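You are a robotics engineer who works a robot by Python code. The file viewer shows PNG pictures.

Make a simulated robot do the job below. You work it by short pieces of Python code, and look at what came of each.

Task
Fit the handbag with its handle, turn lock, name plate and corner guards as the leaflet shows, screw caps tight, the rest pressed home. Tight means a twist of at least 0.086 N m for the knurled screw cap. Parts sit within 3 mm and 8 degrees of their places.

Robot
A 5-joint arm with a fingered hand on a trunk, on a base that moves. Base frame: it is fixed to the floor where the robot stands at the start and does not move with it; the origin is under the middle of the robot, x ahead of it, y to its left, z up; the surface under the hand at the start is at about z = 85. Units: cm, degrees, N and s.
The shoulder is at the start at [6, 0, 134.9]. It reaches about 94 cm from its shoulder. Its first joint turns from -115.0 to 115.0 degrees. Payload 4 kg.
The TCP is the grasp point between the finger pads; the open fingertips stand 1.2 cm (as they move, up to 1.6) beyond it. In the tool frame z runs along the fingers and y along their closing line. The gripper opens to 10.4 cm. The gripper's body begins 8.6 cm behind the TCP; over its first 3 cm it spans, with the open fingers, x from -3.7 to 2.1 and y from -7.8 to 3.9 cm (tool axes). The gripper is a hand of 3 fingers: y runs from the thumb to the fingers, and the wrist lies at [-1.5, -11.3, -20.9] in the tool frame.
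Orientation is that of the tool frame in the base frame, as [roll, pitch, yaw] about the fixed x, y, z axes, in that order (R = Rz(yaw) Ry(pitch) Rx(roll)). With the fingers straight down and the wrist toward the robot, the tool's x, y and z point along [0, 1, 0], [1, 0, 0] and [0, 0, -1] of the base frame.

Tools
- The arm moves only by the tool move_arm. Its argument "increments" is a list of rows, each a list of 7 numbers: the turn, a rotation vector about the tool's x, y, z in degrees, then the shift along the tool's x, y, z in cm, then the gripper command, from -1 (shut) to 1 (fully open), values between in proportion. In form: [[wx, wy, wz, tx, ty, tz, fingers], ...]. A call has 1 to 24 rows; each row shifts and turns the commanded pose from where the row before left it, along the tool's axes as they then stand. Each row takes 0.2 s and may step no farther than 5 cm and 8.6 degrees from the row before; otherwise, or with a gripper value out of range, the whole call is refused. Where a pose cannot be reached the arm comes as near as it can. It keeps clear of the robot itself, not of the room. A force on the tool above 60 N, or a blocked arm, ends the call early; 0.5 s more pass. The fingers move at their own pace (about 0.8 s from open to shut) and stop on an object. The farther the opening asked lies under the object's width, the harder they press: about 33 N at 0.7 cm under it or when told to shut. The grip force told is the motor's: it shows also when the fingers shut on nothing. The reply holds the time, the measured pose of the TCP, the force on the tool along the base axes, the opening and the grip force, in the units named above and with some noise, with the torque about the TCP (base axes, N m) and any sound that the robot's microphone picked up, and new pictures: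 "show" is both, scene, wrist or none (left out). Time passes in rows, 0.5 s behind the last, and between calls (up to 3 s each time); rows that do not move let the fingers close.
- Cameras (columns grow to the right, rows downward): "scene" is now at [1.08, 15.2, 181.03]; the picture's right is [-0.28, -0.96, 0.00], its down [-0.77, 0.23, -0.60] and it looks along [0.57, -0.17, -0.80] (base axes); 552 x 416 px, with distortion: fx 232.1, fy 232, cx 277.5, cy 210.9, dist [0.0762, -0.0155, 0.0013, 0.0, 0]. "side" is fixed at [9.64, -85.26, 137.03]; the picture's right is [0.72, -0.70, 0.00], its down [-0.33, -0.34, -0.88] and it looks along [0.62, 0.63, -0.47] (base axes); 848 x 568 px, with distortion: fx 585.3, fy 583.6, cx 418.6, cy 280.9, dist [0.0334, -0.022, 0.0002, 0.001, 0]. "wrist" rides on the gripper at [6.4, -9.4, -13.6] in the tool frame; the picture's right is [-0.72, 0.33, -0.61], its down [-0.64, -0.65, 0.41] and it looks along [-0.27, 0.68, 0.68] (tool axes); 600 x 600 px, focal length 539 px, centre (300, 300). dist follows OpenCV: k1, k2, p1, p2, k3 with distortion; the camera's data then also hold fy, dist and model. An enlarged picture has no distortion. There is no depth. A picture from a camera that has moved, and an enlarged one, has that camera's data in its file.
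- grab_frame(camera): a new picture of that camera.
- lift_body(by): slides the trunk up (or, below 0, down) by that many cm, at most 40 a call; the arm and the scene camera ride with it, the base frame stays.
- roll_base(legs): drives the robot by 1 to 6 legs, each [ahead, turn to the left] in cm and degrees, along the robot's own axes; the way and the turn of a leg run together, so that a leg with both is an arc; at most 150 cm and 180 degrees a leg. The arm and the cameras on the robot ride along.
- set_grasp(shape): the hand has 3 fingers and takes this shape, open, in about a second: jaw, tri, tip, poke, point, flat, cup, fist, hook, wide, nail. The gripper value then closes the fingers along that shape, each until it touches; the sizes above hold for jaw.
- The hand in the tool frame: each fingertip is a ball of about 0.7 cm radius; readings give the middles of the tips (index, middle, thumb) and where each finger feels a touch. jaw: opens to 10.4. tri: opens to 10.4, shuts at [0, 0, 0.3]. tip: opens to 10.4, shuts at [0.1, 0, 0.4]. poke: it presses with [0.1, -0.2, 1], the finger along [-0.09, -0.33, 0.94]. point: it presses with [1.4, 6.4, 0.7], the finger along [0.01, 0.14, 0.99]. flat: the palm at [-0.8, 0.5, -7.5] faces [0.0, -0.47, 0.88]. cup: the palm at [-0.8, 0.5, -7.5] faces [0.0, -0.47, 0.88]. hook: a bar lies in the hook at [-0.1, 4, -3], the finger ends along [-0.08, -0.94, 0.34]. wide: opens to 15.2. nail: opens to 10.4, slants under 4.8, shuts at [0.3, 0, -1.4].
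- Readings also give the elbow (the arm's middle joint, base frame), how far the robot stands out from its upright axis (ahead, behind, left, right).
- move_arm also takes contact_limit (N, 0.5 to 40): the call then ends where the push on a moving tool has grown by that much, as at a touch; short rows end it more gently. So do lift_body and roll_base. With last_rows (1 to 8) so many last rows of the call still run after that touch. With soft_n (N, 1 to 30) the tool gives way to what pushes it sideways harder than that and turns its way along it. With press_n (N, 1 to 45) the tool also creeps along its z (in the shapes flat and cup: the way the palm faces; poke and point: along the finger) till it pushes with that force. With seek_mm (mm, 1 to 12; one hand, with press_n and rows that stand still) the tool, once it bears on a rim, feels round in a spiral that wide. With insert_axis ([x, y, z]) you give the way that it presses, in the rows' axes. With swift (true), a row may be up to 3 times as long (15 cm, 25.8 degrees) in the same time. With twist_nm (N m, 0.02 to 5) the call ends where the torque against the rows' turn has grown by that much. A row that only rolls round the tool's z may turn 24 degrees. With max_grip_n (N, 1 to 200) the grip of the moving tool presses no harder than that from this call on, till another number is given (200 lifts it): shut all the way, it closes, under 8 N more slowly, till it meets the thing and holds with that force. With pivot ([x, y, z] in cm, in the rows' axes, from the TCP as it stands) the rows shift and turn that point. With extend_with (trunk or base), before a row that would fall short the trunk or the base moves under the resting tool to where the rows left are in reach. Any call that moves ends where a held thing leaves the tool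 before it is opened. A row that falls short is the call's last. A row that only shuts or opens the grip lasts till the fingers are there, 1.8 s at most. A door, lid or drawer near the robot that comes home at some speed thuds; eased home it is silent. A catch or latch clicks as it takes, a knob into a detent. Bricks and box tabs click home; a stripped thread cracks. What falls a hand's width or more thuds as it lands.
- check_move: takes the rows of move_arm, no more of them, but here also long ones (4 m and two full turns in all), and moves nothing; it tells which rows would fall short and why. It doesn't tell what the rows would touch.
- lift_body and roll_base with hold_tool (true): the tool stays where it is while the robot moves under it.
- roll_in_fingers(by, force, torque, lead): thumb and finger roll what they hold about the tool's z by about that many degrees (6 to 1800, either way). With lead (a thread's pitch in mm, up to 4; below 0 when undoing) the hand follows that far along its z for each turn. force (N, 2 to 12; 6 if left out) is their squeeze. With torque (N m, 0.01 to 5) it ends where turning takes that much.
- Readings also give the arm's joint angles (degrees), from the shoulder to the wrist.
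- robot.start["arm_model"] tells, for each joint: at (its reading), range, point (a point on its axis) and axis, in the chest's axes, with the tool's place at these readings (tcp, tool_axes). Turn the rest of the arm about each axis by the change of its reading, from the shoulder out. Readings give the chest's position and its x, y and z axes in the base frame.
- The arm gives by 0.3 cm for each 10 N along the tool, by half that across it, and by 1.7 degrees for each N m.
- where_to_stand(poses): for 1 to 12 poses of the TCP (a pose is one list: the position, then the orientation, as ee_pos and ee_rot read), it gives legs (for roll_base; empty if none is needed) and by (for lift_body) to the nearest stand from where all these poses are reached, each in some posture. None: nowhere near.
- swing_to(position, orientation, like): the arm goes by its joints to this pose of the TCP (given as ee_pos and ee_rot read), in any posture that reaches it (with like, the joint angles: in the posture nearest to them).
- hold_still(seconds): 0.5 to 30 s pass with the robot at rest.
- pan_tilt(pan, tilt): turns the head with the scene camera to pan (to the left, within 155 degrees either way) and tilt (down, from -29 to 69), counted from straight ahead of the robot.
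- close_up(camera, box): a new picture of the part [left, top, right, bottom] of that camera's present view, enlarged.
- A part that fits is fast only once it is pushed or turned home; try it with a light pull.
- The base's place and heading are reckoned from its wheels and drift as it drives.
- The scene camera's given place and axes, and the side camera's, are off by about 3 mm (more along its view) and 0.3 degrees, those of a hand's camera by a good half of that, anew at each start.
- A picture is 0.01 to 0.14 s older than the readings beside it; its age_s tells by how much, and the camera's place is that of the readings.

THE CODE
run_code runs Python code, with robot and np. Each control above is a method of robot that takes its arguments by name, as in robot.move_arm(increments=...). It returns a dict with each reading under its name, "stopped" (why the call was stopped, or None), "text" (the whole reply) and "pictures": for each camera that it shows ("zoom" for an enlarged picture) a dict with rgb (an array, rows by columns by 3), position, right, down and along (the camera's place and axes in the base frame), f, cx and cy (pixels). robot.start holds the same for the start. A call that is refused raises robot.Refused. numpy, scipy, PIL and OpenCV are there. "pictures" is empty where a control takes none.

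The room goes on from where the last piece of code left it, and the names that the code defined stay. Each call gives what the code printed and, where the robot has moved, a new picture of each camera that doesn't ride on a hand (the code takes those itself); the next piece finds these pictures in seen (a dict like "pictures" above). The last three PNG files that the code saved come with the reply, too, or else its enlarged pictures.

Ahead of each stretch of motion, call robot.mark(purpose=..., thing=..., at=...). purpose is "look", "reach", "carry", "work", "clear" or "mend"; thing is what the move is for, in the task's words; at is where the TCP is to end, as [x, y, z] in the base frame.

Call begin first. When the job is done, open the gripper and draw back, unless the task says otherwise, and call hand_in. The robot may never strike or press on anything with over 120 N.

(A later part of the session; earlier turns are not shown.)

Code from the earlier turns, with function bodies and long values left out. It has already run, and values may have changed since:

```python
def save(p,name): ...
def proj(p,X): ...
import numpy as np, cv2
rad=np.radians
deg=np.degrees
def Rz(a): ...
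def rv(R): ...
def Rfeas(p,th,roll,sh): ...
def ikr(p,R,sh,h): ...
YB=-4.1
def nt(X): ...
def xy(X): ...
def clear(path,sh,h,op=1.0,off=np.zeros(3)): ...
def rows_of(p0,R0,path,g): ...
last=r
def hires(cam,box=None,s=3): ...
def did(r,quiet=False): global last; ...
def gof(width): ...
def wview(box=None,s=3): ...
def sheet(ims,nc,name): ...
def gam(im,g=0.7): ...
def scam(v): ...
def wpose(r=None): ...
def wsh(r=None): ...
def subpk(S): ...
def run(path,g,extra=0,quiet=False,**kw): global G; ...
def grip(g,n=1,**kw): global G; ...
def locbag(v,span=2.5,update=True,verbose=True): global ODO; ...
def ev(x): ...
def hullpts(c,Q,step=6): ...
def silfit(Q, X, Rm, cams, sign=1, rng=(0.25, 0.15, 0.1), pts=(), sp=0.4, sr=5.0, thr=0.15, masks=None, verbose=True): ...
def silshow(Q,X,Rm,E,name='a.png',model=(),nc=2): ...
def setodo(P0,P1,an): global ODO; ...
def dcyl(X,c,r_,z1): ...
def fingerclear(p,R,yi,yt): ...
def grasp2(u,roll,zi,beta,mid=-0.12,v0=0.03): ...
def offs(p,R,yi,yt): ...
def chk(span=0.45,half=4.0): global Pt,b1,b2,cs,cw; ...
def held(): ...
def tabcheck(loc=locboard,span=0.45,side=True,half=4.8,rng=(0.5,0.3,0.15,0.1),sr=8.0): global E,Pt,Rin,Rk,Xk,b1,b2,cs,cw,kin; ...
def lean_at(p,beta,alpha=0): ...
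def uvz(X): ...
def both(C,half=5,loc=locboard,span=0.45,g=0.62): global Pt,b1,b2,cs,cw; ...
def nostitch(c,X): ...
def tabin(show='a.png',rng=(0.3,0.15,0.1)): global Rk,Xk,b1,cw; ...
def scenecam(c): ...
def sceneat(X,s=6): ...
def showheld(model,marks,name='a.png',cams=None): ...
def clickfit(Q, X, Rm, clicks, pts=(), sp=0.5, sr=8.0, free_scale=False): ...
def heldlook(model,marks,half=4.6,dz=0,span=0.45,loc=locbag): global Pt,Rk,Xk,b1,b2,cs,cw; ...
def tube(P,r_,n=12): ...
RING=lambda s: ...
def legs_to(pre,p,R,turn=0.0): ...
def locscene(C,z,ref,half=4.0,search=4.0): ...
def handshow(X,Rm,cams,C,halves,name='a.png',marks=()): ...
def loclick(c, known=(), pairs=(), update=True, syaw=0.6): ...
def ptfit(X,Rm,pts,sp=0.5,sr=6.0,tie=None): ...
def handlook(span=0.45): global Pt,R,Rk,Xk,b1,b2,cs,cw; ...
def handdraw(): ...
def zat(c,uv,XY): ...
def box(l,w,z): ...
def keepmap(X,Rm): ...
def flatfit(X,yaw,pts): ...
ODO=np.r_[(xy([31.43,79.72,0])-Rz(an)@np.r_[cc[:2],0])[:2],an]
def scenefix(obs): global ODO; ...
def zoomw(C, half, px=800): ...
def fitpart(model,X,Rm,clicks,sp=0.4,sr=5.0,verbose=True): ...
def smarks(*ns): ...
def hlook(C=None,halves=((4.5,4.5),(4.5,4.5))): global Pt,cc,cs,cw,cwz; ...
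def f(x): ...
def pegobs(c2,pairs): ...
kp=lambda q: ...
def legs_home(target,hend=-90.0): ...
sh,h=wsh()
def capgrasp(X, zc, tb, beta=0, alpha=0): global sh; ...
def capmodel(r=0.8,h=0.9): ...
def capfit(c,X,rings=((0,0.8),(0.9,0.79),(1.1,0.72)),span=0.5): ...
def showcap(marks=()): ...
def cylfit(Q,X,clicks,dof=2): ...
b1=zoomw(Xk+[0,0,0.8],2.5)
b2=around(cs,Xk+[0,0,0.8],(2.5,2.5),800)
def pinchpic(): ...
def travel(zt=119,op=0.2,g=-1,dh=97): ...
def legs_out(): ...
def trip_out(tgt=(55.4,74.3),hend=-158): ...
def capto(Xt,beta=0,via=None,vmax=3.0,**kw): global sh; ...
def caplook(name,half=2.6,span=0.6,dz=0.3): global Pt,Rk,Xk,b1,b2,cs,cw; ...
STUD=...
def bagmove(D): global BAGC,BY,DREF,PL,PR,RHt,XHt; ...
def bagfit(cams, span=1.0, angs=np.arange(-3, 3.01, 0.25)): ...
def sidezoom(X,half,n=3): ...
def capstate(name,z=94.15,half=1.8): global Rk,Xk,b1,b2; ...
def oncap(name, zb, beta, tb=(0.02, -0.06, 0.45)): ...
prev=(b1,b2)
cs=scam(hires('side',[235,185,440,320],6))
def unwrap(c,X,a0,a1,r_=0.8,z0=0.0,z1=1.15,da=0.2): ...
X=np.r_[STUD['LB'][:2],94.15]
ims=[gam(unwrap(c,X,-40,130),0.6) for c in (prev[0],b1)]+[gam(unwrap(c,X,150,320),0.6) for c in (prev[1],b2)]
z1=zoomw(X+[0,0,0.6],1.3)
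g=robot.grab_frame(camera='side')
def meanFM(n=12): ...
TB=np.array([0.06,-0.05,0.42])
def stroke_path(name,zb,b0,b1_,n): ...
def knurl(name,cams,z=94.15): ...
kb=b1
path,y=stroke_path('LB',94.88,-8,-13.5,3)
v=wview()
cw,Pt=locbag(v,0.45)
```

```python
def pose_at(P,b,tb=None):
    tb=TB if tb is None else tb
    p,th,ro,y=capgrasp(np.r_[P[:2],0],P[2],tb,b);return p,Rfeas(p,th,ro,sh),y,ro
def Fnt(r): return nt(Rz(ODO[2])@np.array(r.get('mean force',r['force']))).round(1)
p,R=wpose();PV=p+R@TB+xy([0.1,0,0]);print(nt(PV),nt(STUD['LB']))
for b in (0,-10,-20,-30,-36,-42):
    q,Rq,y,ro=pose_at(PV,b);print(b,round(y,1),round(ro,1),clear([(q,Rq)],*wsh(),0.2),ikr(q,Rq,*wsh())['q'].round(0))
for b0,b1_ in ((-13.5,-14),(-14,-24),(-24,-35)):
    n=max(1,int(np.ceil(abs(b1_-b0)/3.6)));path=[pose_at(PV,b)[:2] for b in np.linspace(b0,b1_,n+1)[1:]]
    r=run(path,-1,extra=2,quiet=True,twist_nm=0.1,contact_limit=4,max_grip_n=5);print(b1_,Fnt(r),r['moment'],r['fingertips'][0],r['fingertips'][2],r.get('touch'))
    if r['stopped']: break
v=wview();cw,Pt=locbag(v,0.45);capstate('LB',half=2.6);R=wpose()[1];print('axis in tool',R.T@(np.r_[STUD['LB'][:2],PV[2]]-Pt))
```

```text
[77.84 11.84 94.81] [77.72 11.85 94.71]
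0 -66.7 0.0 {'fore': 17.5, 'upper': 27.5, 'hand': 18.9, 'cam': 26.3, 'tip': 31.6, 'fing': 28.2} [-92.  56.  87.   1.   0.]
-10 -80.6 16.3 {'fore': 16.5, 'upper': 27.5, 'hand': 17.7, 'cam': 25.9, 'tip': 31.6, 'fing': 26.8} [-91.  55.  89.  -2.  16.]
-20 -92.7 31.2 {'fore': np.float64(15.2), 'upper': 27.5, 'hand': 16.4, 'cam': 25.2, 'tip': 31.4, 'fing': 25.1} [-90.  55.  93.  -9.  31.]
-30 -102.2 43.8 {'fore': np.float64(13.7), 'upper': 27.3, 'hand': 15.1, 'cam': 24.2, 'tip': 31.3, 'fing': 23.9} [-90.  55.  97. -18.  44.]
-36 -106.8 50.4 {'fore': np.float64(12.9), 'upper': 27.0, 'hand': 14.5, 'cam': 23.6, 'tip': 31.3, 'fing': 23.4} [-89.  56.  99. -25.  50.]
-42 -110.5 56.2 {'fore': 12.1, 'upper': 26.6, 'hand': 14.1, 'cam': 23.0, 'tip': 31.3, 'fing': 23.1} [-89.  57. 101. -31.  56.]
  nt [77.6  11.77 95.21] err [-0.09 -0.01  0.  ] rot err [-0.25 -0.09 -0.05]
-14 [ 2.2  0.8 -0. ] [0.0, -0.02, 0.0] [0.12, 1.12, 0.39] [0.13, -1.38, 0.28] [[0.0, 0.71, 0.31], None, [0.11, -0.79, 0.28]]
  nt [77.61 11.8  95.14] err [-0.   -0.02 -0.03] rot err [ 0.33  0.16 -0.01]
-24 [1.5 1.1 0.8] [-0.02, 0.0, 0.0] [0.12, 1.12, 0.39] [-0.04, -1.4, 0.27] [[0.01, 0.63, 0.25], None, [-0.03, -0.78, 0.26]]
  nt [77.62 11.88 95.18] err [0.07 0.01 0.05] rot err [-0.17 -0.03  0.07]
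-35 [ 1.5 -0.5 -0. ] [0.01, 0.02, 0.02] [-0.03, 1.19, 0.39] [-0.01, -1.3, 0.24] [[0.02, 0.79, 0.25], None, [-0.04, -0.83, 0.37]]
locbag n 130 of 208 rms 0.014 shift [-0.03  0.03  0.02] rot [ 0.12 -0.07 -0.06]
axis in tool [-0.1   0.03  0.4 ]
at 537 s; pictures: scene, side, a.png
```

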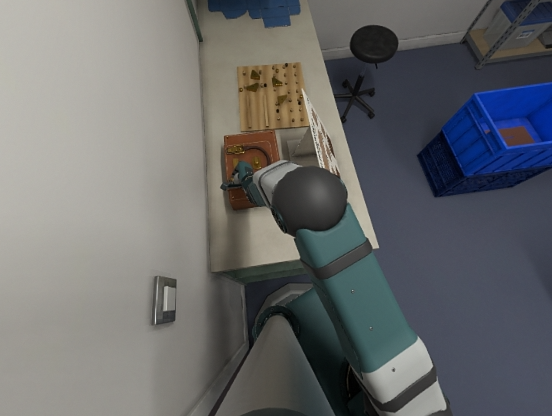

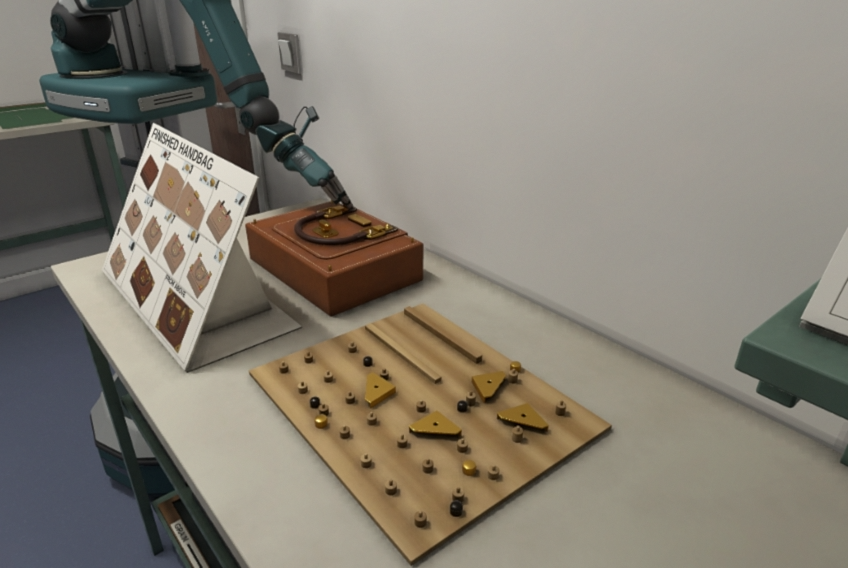

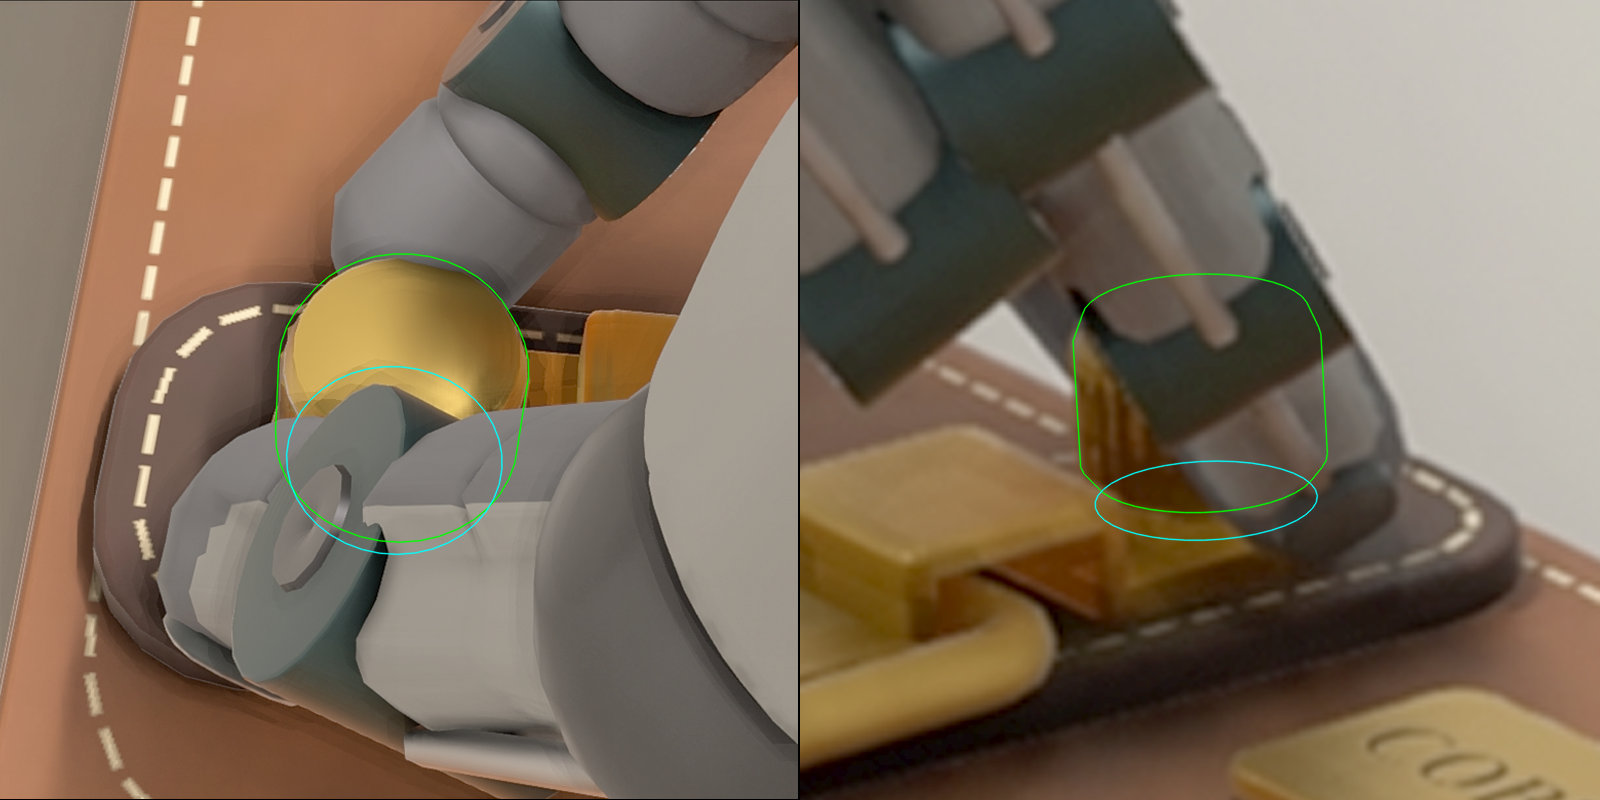

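```python
TB=np.array([-0.06,-0.03,0.42]);GO=gof(2.3)
def stroke_rows(P,b0,b1_,n=7):
    u=np.r_[0,np.cumsum([0.6]+[1]*(n-2)+[0.6])];u/=u[-1]
    B=np.linspace(b0,b1_,30);RO=[pose_at(P,b)[3] for b in B];bs=np.interp(RO[0]+u*(RO[-1]-RO[0]),RO,B)
    Q=[pose_at(P,b)[:2] for b in bs]
    return rows_of(*Q[0],Q[1:],-1),rows_of(*Q[-1],Q[-2::-1],GO),Q
def capheight(name,half=1.6):
    # height of the cap's foot from its top outline in the fixed camera
    X=np.r_[STUD[name][:2],94.05];c=sidezoom(X+[0,0,0.6],half);return c
def swingto(P,b,g=None,**kw):
    p,R=wpose();b0=-deg(np.arcsin(np.clip(-(R[:,0])[2],-1,1)))*-1
    b0=deg(np.arcsin(R[2,0]))*-1
    n=max(2,int(np.ceil(abs(pose_at(P,b)[3]-pose_at(P,b0)[3])/7)));P0=p+R@TB
    path=[pose_at(P0+(P-P0)*u,b0+(b-b0)*u)[:2] for u in np.arange(1,n+1)/n];return run(path,GO if g is None else g,quiet=True,**kw)
P=np.r_[STUD['LB'][:2],94.85]-(Pt-wpose()[0])
print(deg(np.arcsin(wpose()[1][2,0])))
r=grip(GO,1);r=swingto(P,0)
Fw,Bw,Q=stroke_rows(P,0,-36);print(max(np.linalg.norm(x[:3]) for x in Fw))
Z=[0,0,0,0,0,0]
for i in range(2):
    r=did(robot.move_arm(increments=[Z+[-1]]+Fw+[Z+[-1]],twist_nm=0.09,max_grip_n=5),True);print(r['time_s'],r['stopped'],Fnt(r),r['moment'],r.get('touch'),r.get('heard'))
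    if r['stopped']: break
    r=did(robot.move_arm(increments=[Z+[GO]]+Bw),True);print(r['time_s'],r['stopped'],Fnt(r))
G=GO
cs=scam(hires('side',[235,185,440,320],6));D2=bagfit([cs],0.5,np.arange(-1,1.01,0.25))
v=wview();cw,Pt=locbag(v,0.45);capstate('LB',half=2.6);R=wpose()[1];print('axis in tool',R.T@(np.r_[STUD['LB'][:2],94.85]-Pt))
```

```text
35.092218672971654
t 538.7 pos [82.35, 17.92, 95.26] rot [179.8, -35.1, -7.1] F [0.4, -0.8, -0.2] M [0.0, 0.03, 0.03] w 2.22 gf 0.0 stop None
  q [-89.6, 55.9, 0.0, 98.8, 0.0, -24.0, 49.3] base [51.48, 75.86, -149.7] chest [51.41, 76.18, 126.03] -149.61 tips [[-0.03, 1.94, 0.41], [-0.99, -0.43, -5.15], [-0.02, -2.0, 0.31]] {'mean force': [0.51, 0.31, 0.2], "joints allow a turn about the tool's z of": [0.0, 0.0], 'stops so far': 3}
  nt [77.7  11.8  95.33] err [-0.08 -0.05  0.08] rot err [-0.35 -0.04 -0.04]
9.035589083097909
Traceback (most recent call last):
  File "code232", line 21, in <module>
    r=did(robot.move_arm(increments=[Z+[-1]]+Fw+[Z+[-1]],twist_nm=0.09,max_grip_n=5),True);print(r['time_s'],r['stopped'],Fnt(r),r['moment'],r.get('touch'),r.get('heard'))
          ~~~~~~~~~~~~~~^^^^^^^^^^^^^^^^^^^^^^^^^^^^^^^^^^^^^^^^^^^^^^^^^^^^^^^^^^^^
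Refused: row 6 steps farther than a row can; nothing moved
at 541 s; pictures: scene, side
```

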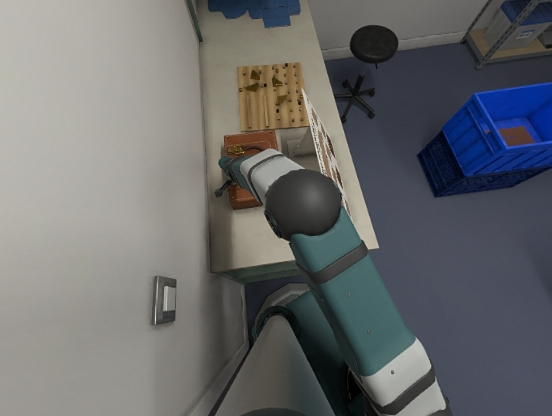

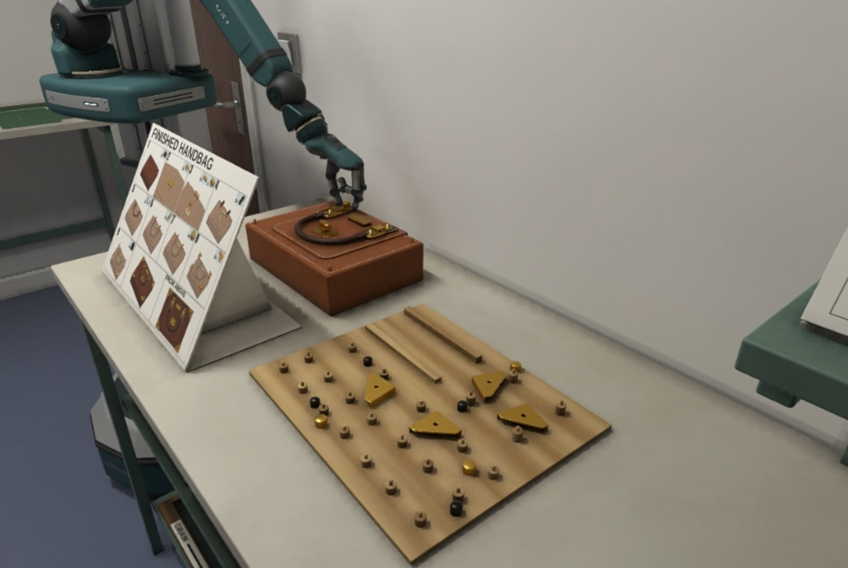

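```python
def stroke_rows(P,b0,b1_,n=None):
    B=np.linspace(b0,b1_,25);Rs=[pose_at(P,b)[1] for b in B];S=np.r_[0,np.cumsum([np.linalg.norm(rv(a.T@b)) for a,b in zip(Rs,Rs[1:])])]
    n=n or int(np.ceil(S[-1]/8.4+0.8));u=np.r_[0,np.cumsum([0.6]+[1]*(n-2)+[0.6])];u/=u[-1]
    Q=[pose_at(P,b)[:2] for b in np.interp(u*S[-1],S,B)]
    return rows_of(*Q[0],Q[1:],-1),rows_of(*Q[-1],Q[-2::-1],GO),Q
Fw,Bw,Q=stroke_rows(P,0,-36);print(len(Fw),max(np.linalg.norm(x[:3]) for x in Fw))
v=wview();cw,Pt=locbag(v,0.45);R=wpose()[1];print('axis in tool',R.T@(np.r_[STUD['LB'][:2],94.85]-Pt))
s0=sidezoom(np.r_[STUD['LB'][:2],94.65],1.6)
for i in range(2):
    r=did(robot.move_arm(increments=[Z+[-1]]+Fw+[Z+[-1]],twist_nm=0.09,max_grip_n=5),True);print(r['time_s'],r['stopped'],Fnt(r),r['moment'],r.get('touch'),r.get('heard'))
    if r['stopped']: break
    r=did(robot.move_arm(increments=[Z+[GO]]+Bw),True);print(r['time_s'],r['stopped'],Fnt(r))
G=GO
cs=scam(hires('side',[235,185,440,320],6));D2=bagfit([cs],0.5,np.arange(-1,1.01,0.25))
v=wview();cw,Pt=locbag(v,0.45);capstate('LB',half=2.6);R=wpose()[1];print('axis in tool',R.T@(np.r_[STUD['LB'][:2],94.85]-Pt))
s1=sidezoom(np.r_[STUD['LB'][:2],94.65],1.6);sheet([gam(s0['rgb'],0.62),gam(s1['rgb'],0.62)],2,'b.png')
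```

```text
8 7.5222196878615675
locbag n 52 of 115 rms 0.012 shift [ 0.01 -0.07  0.01] rot [ 0.03 -0.04 -0.08]
axis in tool [ 0.05 -0.11  0.49]
543.9 None [0.5 1.  0. ] [0.0, -0.01, 0.0] [[0.12, 0.67, 0.38], None, [0.16, -0.81, 0.29]] None
546.8 None [-0.4  0.8  0.6]
549.9 None [-0.5  1.   0. ] [-0.01, 0.01, 0.01] [[0.11, 0.7, 0.28], None, [0.12, -0.8, 0.26]] None
552.8 None [ 0.8 -0.3  0. ]
bagfit n [300] rms 0.008 centre [-0. -0.  0.] LB [-0. -0.  0.] an -0.0
locbag n 52 of 111 rms 0.013 shift [0.05 0.   0.01] rot [ 0.03 -0.05  0.05]
axis in tool [ 0.09 -0.1   0.34]
at 553 s; pictures: scene, side, a.png, b.png
```

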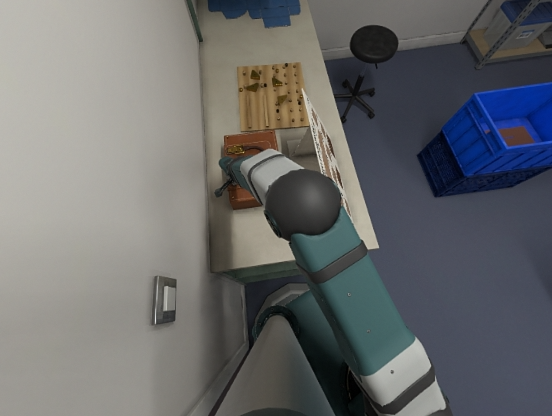

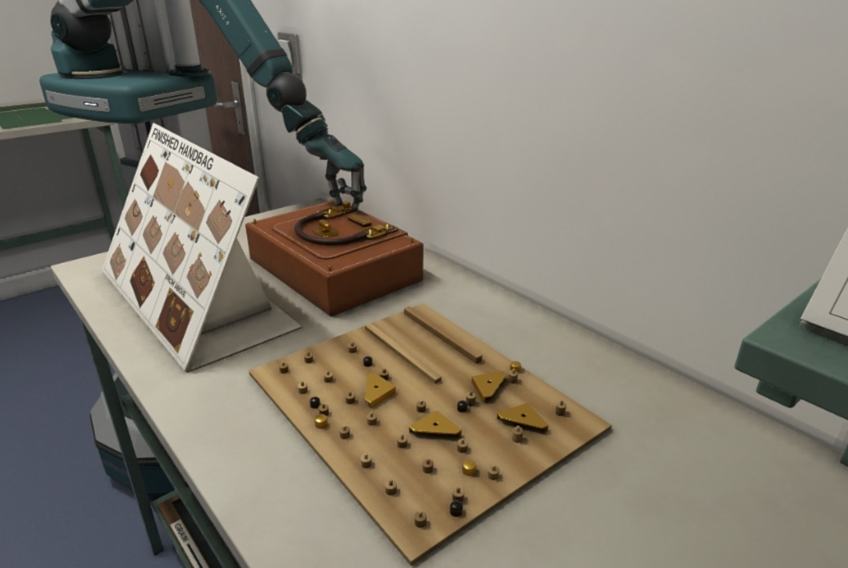

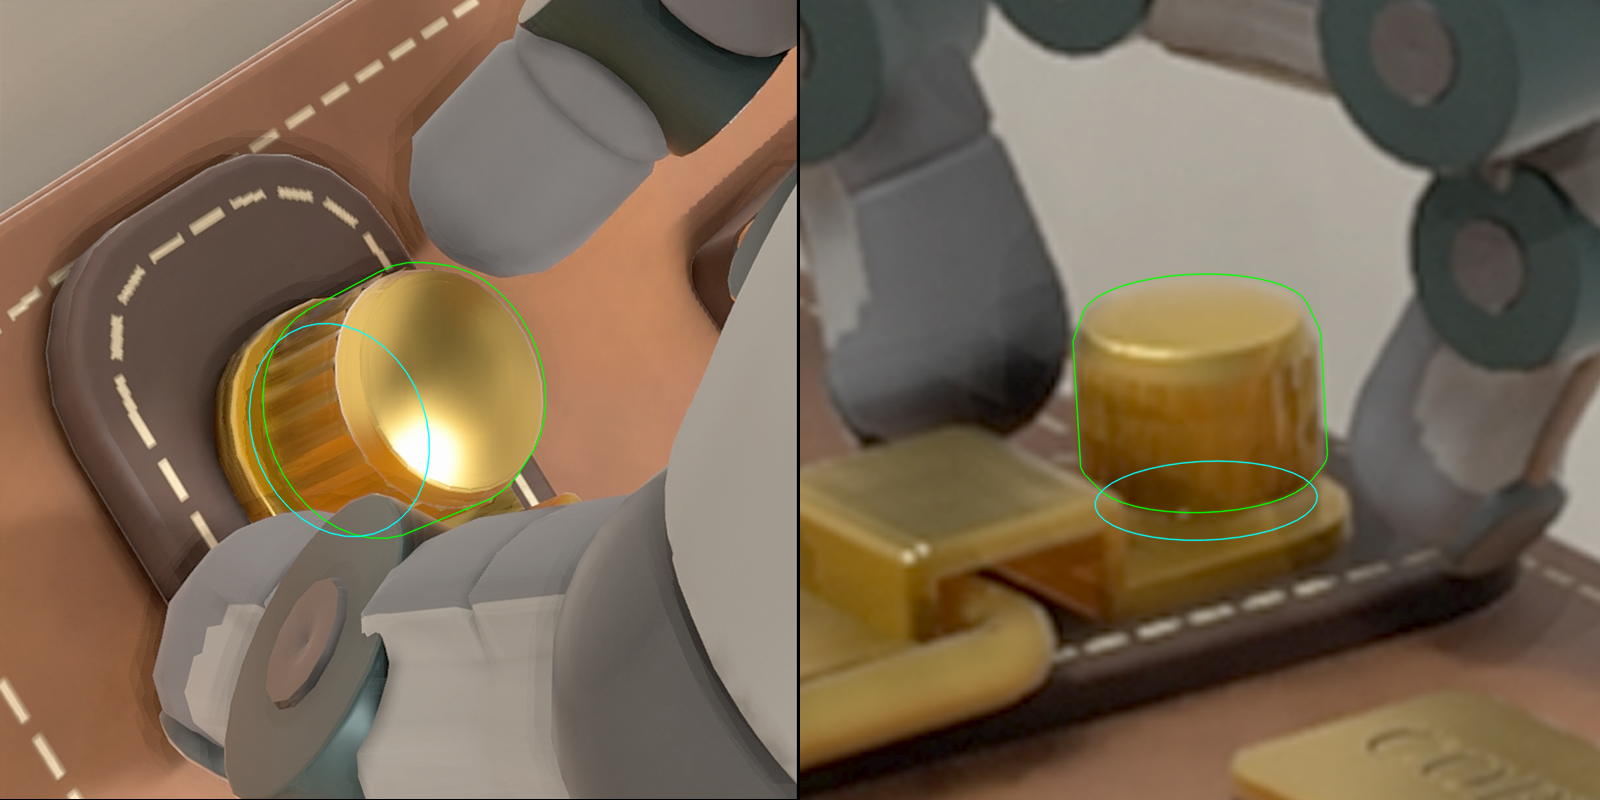

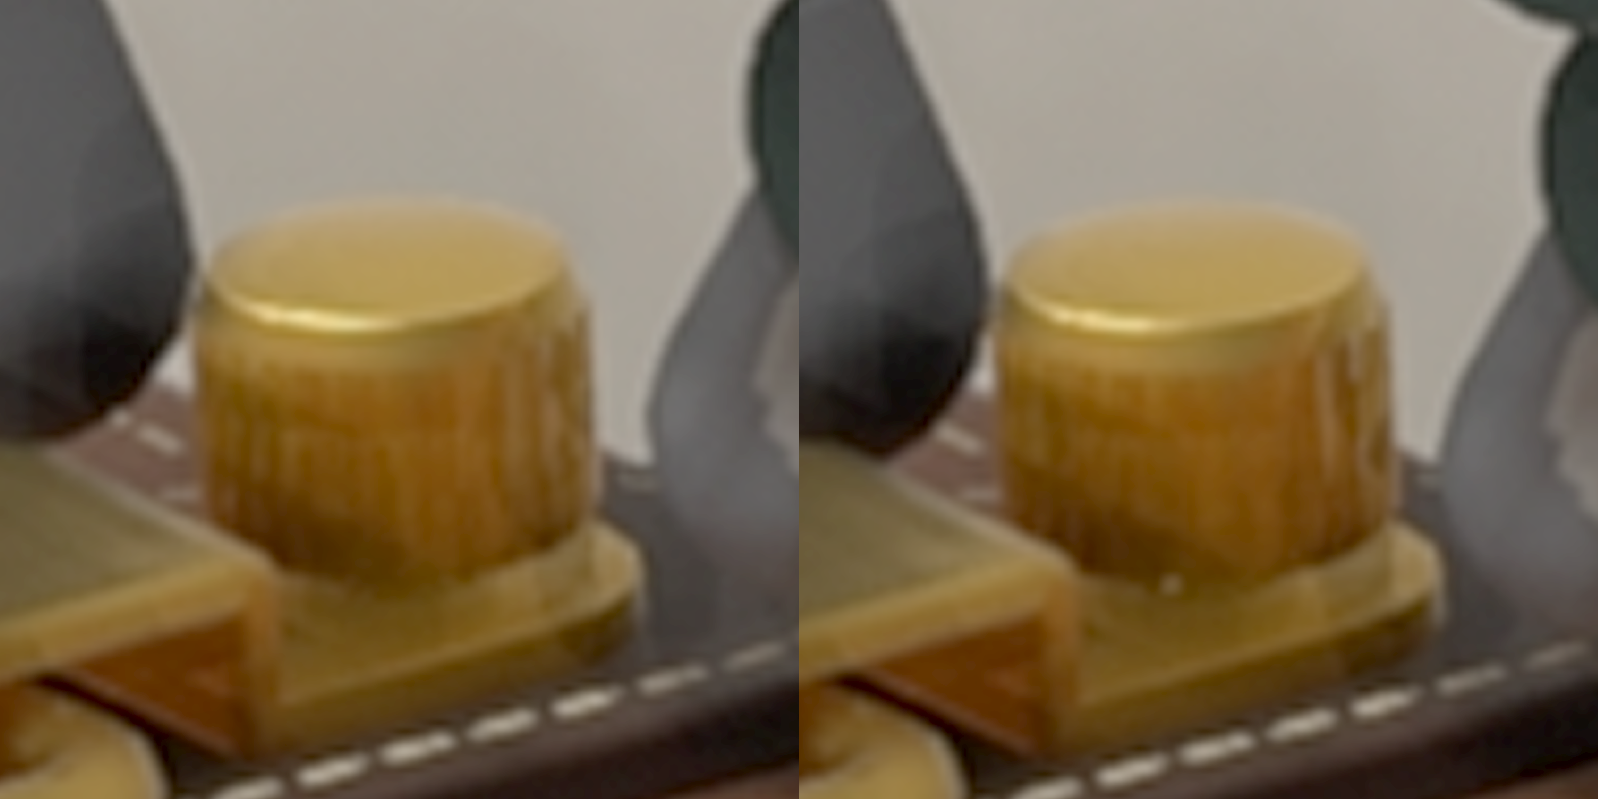

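```python
def vshift(a,b,box=(200,290,560,380)):
    f=lambda c:cv2.GaussianBlur(c['rgb'].astype(np.float32).mean(2),(0,0),2)
    x0,y0,x1,y1=box;S=cv2.matchTemplate(f(b)[y0-20:y1+70,x0-20:x1+20],f(a)[y0:y1,x0:x1],cv2.TM_CCOEFF_NORMED);o,sc=subpk(S);return ((o-20)/250/0.93).round(3),round(sc,2)
print(vshift(s0,s1))
TB=np.array([0.03,-0.05,0.42]);P=np.r_[STUD['LB'][:2],95.05]-(Pt-wpose()[0])
r=swingto(P,-10)
r=did(robot.roll_in_fingers(by=480,force=6))
cs=scam(hires('side',[235,185,440,320],6));D2=bagfit([cs],0.5,np.arange(-1,1.01,0.25))
v=wview();cw,Pt=locbag(v,0.45);capstate('LB',half=2.6);R=wpose()[1];print('axis in tool',R.T@(np.r_[STUD['LB'][:2],95.05]-Pt))
s2=sidezoom(np.r_[STUD['LB'][:2],94.65],1.6);print(vshift(s1,s2))
```

```text
(array([0.  , 0.01], dtype=float32), 0.98)
  nt [77.66 11.78 95.44] err [ 0.04 -0.   -0.  ] rot err [ 0.01  0.02 -0.  ]
t 580.5 pos [82.39, 17.76, 95.31] rot [179.9, -10.0, 18.0] F [0.0, 0.0, 0.0] M [-0.02, 0.01, -0.04] w 1.97 gf 0.1 stop None
  q [-90.7, 55.2, 0.0, 88.8, 0.0, -2.2, 16.3] base [51.48, 75.86, -149.7] chest [51.41, 76.17, 126.03] -149.62 tips [[0.52, 1.68, 0.48], [-0.83, -0.3, -5.0], [-0.47, -1.64, 0.38]] {'mean force': [0.39, -0.02, 0.0], 'stops so far': 3, 'fingers rolled': 475.0, 'strokes': 12}
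bagfit n [304] rms 0.009 centre [-0.01 -0.01  0.  ] LB [-0.01 -0.01  0.  ] an -0.0
locbag n 72 of 150 rms 0.013 shift [-0.    0.08  0.05] rot [ 0.07 -0.01  0.12]
axis in tool [-0.07 -0.07  0.41]
(array([-0.  ,  0.15], dtype=float32), 0.92)
at 581 s; pictures: scene, side, a.png
```

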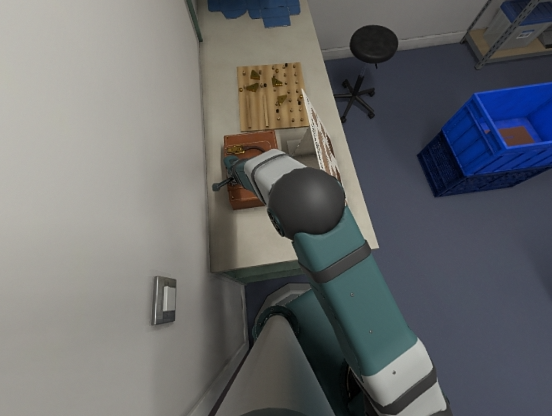

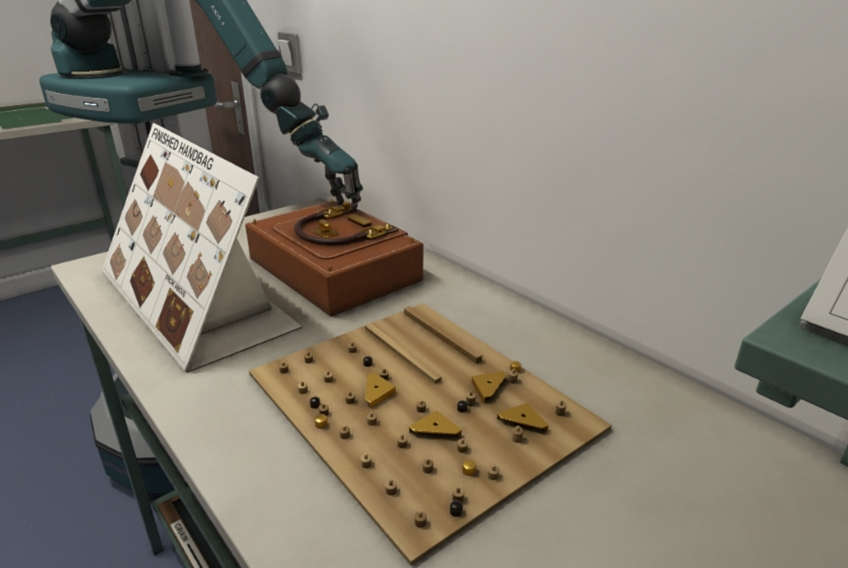

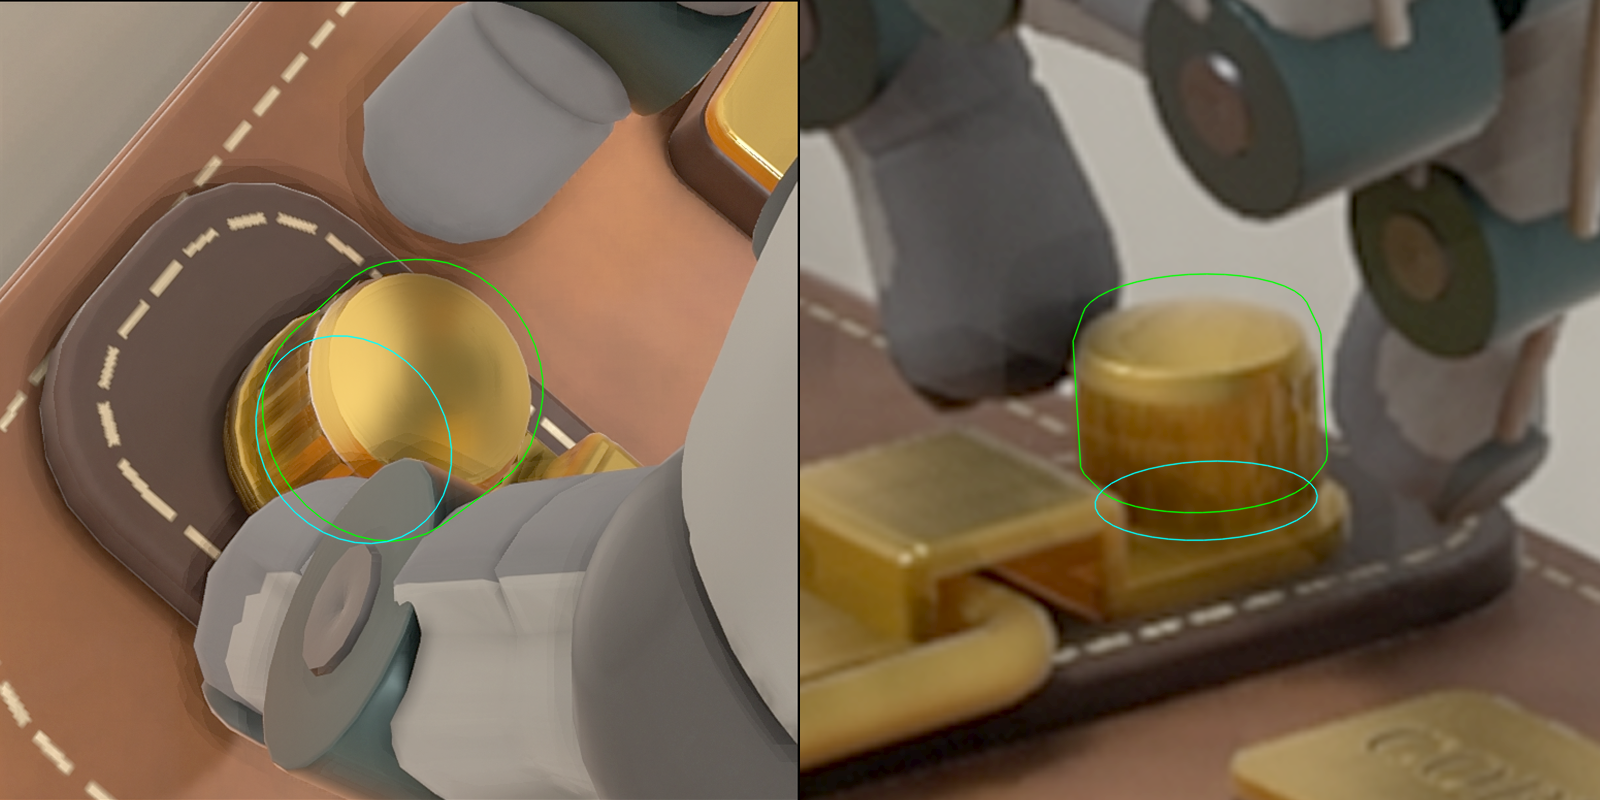

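```python
import inspect
v=wview();cw,Pt=locbag(v,1.0);print(nt(Pt),nt(wpose()[0]));capstate('LB',93.98)
print({k:nt(np.array(x)).round(2) for k,x in STUD.items()})
print(TB,GO,G,Z)
```

```text
locbag n 71 of 155 rms 0.012 shift [ 0.   -0.    0.05] rot [ 0.07 -0.01 -0.  ]
[77.72 11.77 95.46] [77.72 11.77 95.42]
{'LB': array([77.72, 11.85, 94.71]), 'LF': array([73.73, 11.83, 94.71]), 'RB': array([77.83, -1.77, 94.71]), 'RF': array([73.85, -1.77, 94.71])}
[ 0.03 -0.05  0.42] -0.5576923076923077 -0.5576923076923077 [0, 0, 0, 0, 0, 0]
at 581 s; pictures: a.png
```

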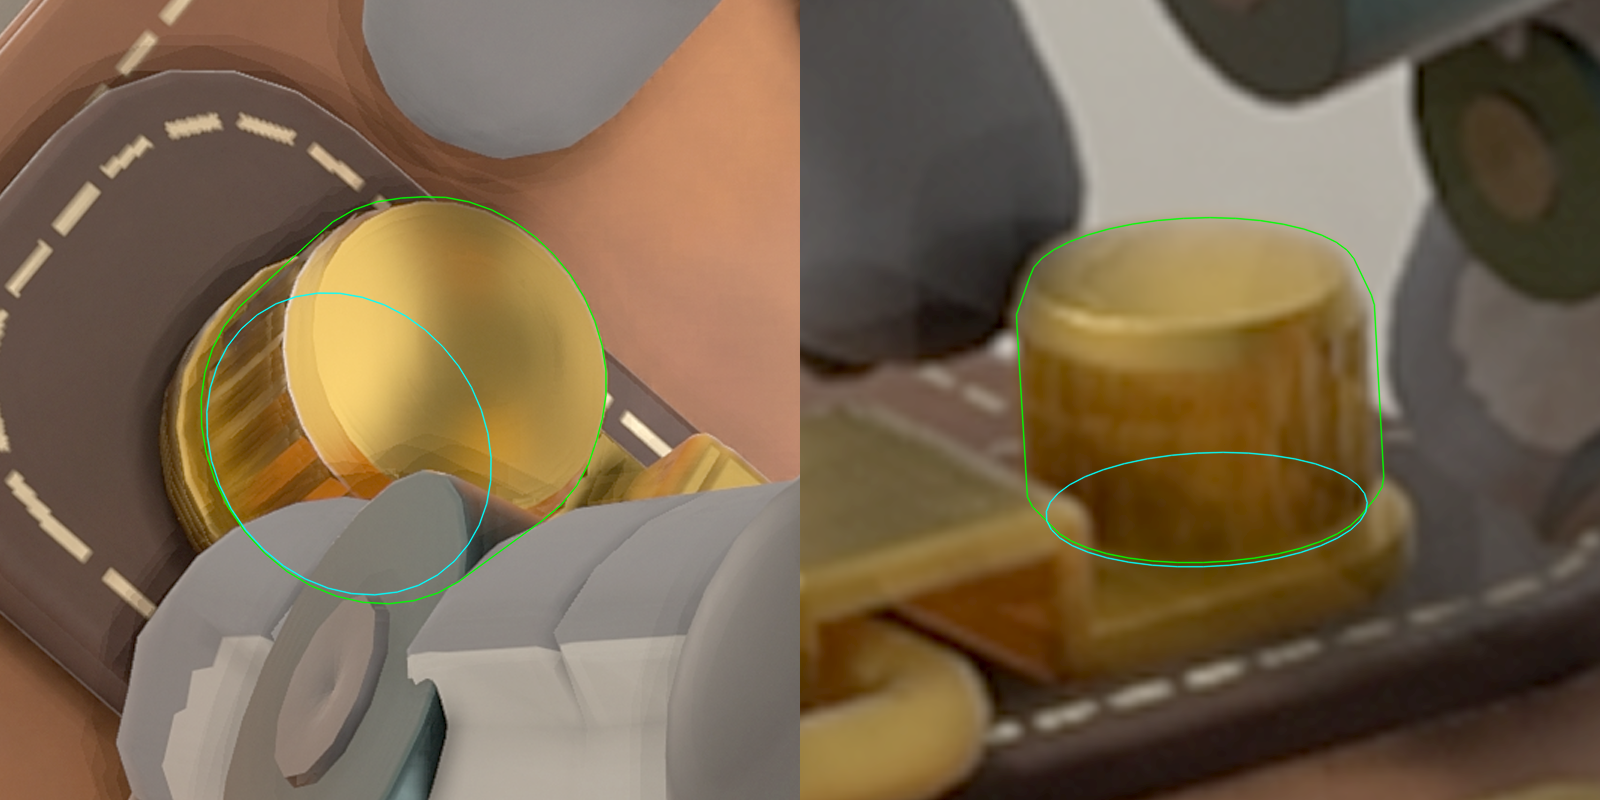

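```python
print(last['text'])
robot.mark(purpose='work',thing='knurled screw cap',at=[float(x) for x in last['ee_pos']])
Xc=np.r_[STUD['LB'][:2],94.65];sa=sidezoom(Xc,1.6)
r=did(robot.roll_in_fingers(by=240,force=6));print(r['text'])
sb=sidezoom(Xc,1.6);print(vshift(sa,sb));sheet([gam(sa['rgb'],0.62),gam(sb['rgb'],0.62)],2,'a.png')
```

```text
time_s: 580.5
ee_pos: [82.39, 17.76, 95.31]
ee_rot: [179.9, -10.0, 18.0]
force: [0.0, 0.0, 0.0]
mean force: [0.39, -0.02, 0.0]
moment: [-0.02, 0.01, -0.04]
gripper_width: 1.97
grasp_force: 0.1
shape: tip
fingertips: [[0.52, 1.68, 0.48], [-0.83, -0.3, -5.0], [-0.47, -1.64, 0.38]]
joint angles: [-90.7, 55.2, 0.0, 88.8, 0.0, -2.2, 16.3]
elbow: [62.15, 47.46, 142.27]
trunk travel left (down, up): [-77.3, 21.7]
robot x, y, heading: [51.48, 75.86, -149.7]
stands out: [28.6, 28.6, 70.4, 32.6]
chest position: [51.41, 76.17, 126.03]
chest axes: [[-0.8627, -0.5057, 0.0001], [0.5057, -0.8627, -0.0003], [0.0002, -0.0002, 1.0]]
head pan, tilt: [60.0, 68.8]
stops so far: 3
fingers rolled: 475.0
strokes: 12
t 595.6 pos [82.48, 17.93, 95.35] rot [180.0, -10.0, 18.0] F [0.1, 0.3, -0.9] M [0.02, -0.01, 0.0] w 1.84 gf 0.1 stop it turns too hard, or the strokes slip, at about 0.20 N m
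  q [-90.7, 55.1, 0.0, 89.0, 0.0, -2.3, 16.2] base [51.48, 75.86, -149.7] chest [51.4, 76.18, 126.02] -149.63 tips [[0.21, 1.69, 0.43], [-0.95, -0.39, -4.93], [-0.16, -1.65, 0.33]] {'mean force': [0.21, -0.37, 0.26], 'stops so far': 3, 'fingers rolled': 218.0, 'strokes': 6}
time_s: 595.6
ee_pos: [82.48, 17.93, 95.35]
ee_rot: [180.0, -10.0, 18.0]
force: [0.1, 0.3, -0.9]
mean force: [0.21, -0.37, 0.26]
moment: [0.02, -0.01, 0.0]
gripper_width: 1.84
grasp_force: 0.1
shape: tip
fingertips: [[0.21, 1.69, 0.43], [-0.95, -0.39, -4.93], [-0.16, -1.65, 0.33]]
joint angles: [-90.7, 55.1, 0.0, 89.0, 0.0, -2.3, 16.2]
elbow: [61.66, 47.59, 142.23]
trunk travel left (down, up): [-77.3, 21.7]
robot x, y, heading: [51.48, 75.86, -149.7]
stands out: [28.6, 28.6, 70.3, 32.6]
chest position: [51.4, 76.18, 126.02]
chest axes: [[-0.8628, -0.5056, 0.0], [0.5056, -0.8628, -0.0002], [0.0001, -0.0002, 1.0]]
head pan, tilt: [60.0, 68.8]
stops so far: 3
fingers rolled: 218.0
strokes: 6
stopped: it turns too hard, or the strokes slip, at about 0.20 N m
(array([-0.01,  0.06], dtype=float32), 0.96)
at 596 s; pictures: scene, side, a.png
```

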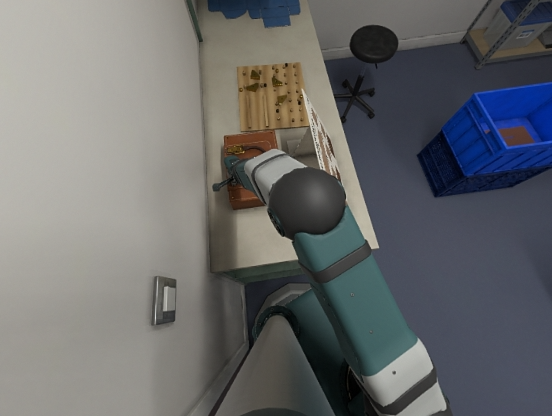

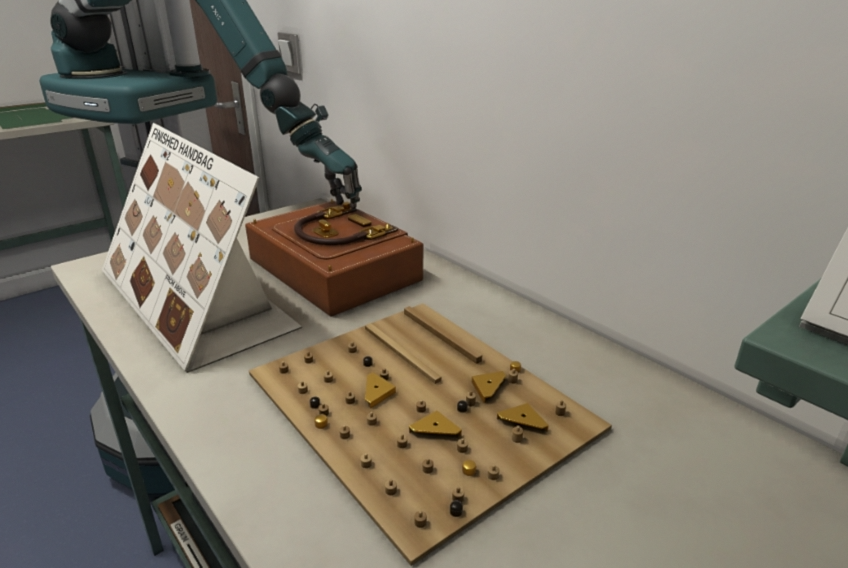

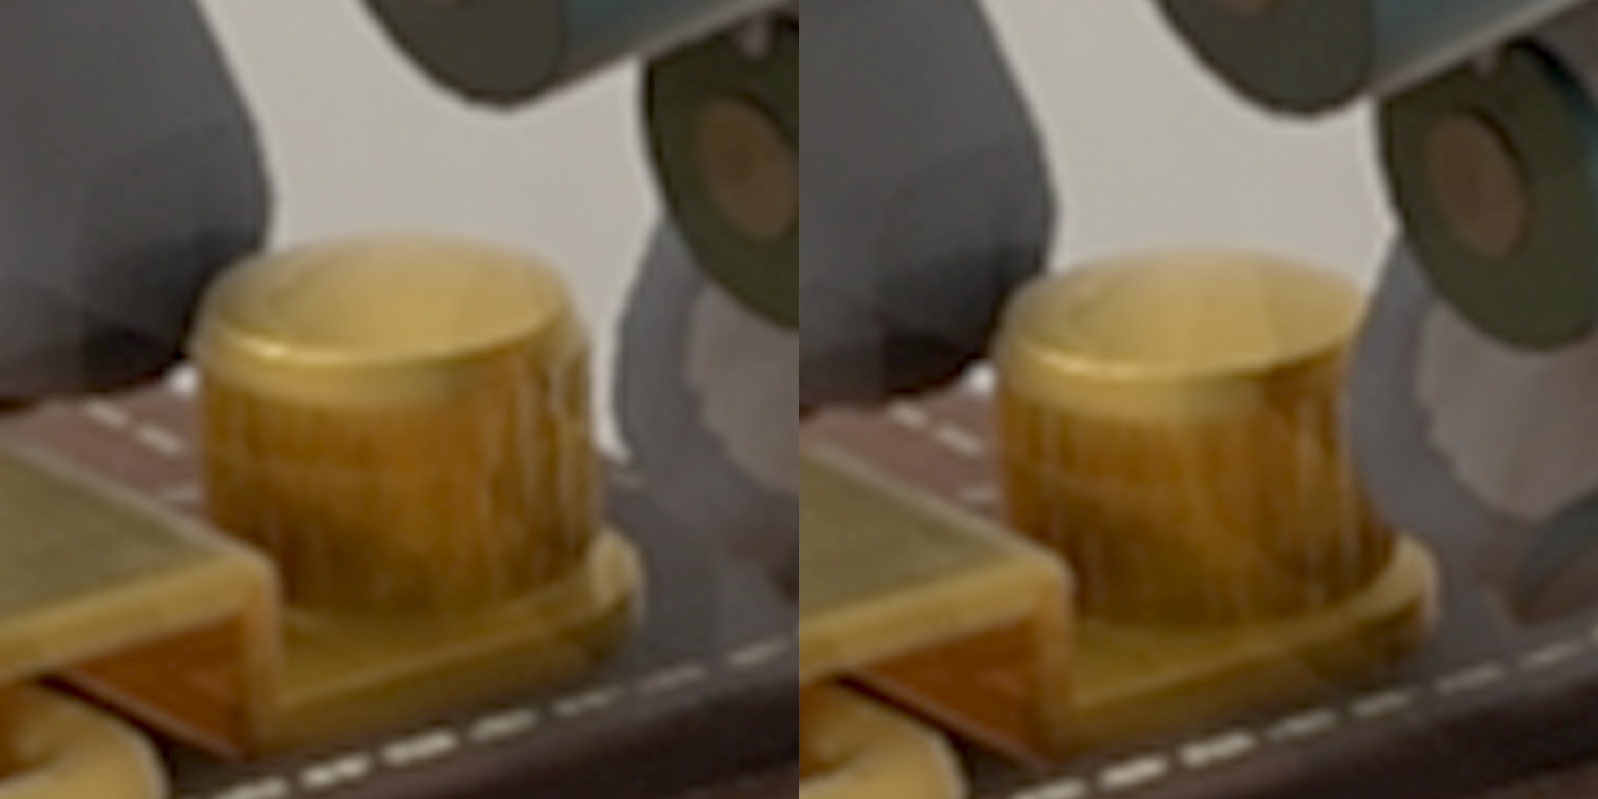

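```python
v=wview();cw,Pt=locbag(v,1.0)
def Mz(n=3):
    M=[robot.hold_still(seconds=0.5) for i in range(n)];return np.array([m['moment'] for m in M]).mean(0).round(3),Fnt(M[-1])
def fine_rows(P,b0,b1_,n):
    Q=[pose_at(P,b)[:2] for b in np.linspace(b0,b1_,n+1)];return rows_of(*Q[0],Q[1:],-1)
P=np.r_[STUD['LB'][:2],94.9]-(Pt-wpose()[0]);print(nt(P),nt(wpose()[0]+wpose()[1]@TB))
k0=sidezoom(Xc,1.6);kw0=zoomw(Xc,1.8)
robot.mark(purpose='work',thing='knurled screw cap',at=[float(x) for x in last['ee_pos']])
r=swingto(P,-10,g=gof(2.0))
r=did(robot.move_arm(increments=[Z+[-1]]+fine_rows(P,-10,-22,10),twist_nm=0.1,max_grip_n=12));print(r['stopped'],r.get('touch'));G=-1
print(Mz(3))
k1=sidezoom(Xc,1.6);kw1=zoomw(Xc,1.8)
sheet([gam(c['rgb'],0.62) for c in (k0,k1,kw0,kw1)],2,'a.png')
```

```text
locbag n 72 of 141 rms 0.014 shift [-0.13 -0.07 -0.02] rot [ 0.11 -0.01 -0.06]
[77.72 11.85 94.92] [77.71 11.89 95.03]
  nt [77.48 11.79 95.31] err [-0.14  0.01 -0.02] rot err [-0.    0.09 -0.06]
t 599.4 pos [82.31, 17.8, 95.3] rot [179.8, -22.0, 4.0] F [-2.1, 2.3, 0.3] M [-0.03, 0.05, 0.05] w 1.2 gf 11.9 stop None
  q [-89.9, 55.0, 0.0, 93.5, 0.0, -10.7, 33.8] base [51.48, 75.86, -149.7] chest [51.4, 76.19, 126.03] -149.61 tips [[0.14, 1.21, 0.27], [-0.91, -0.23, -5.91], [-0.11, -1.21, 0.28]] {'touch': [[-0.01, 0.72, 0.36], None, [-0.08, -0.72, 0.36]], "joints allow a turn about the tool's z of": [0.0, 0.0], 'stops so far': 3}
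None [[-0.01, 0.72, 0.36], None, [-0.08, -0.72, 0.36]]
(array([0.04, 0.01, 0.04]), array([-2.1,  2. , -0.2]))
at 601 s; pictures: scene, side, a.png
```

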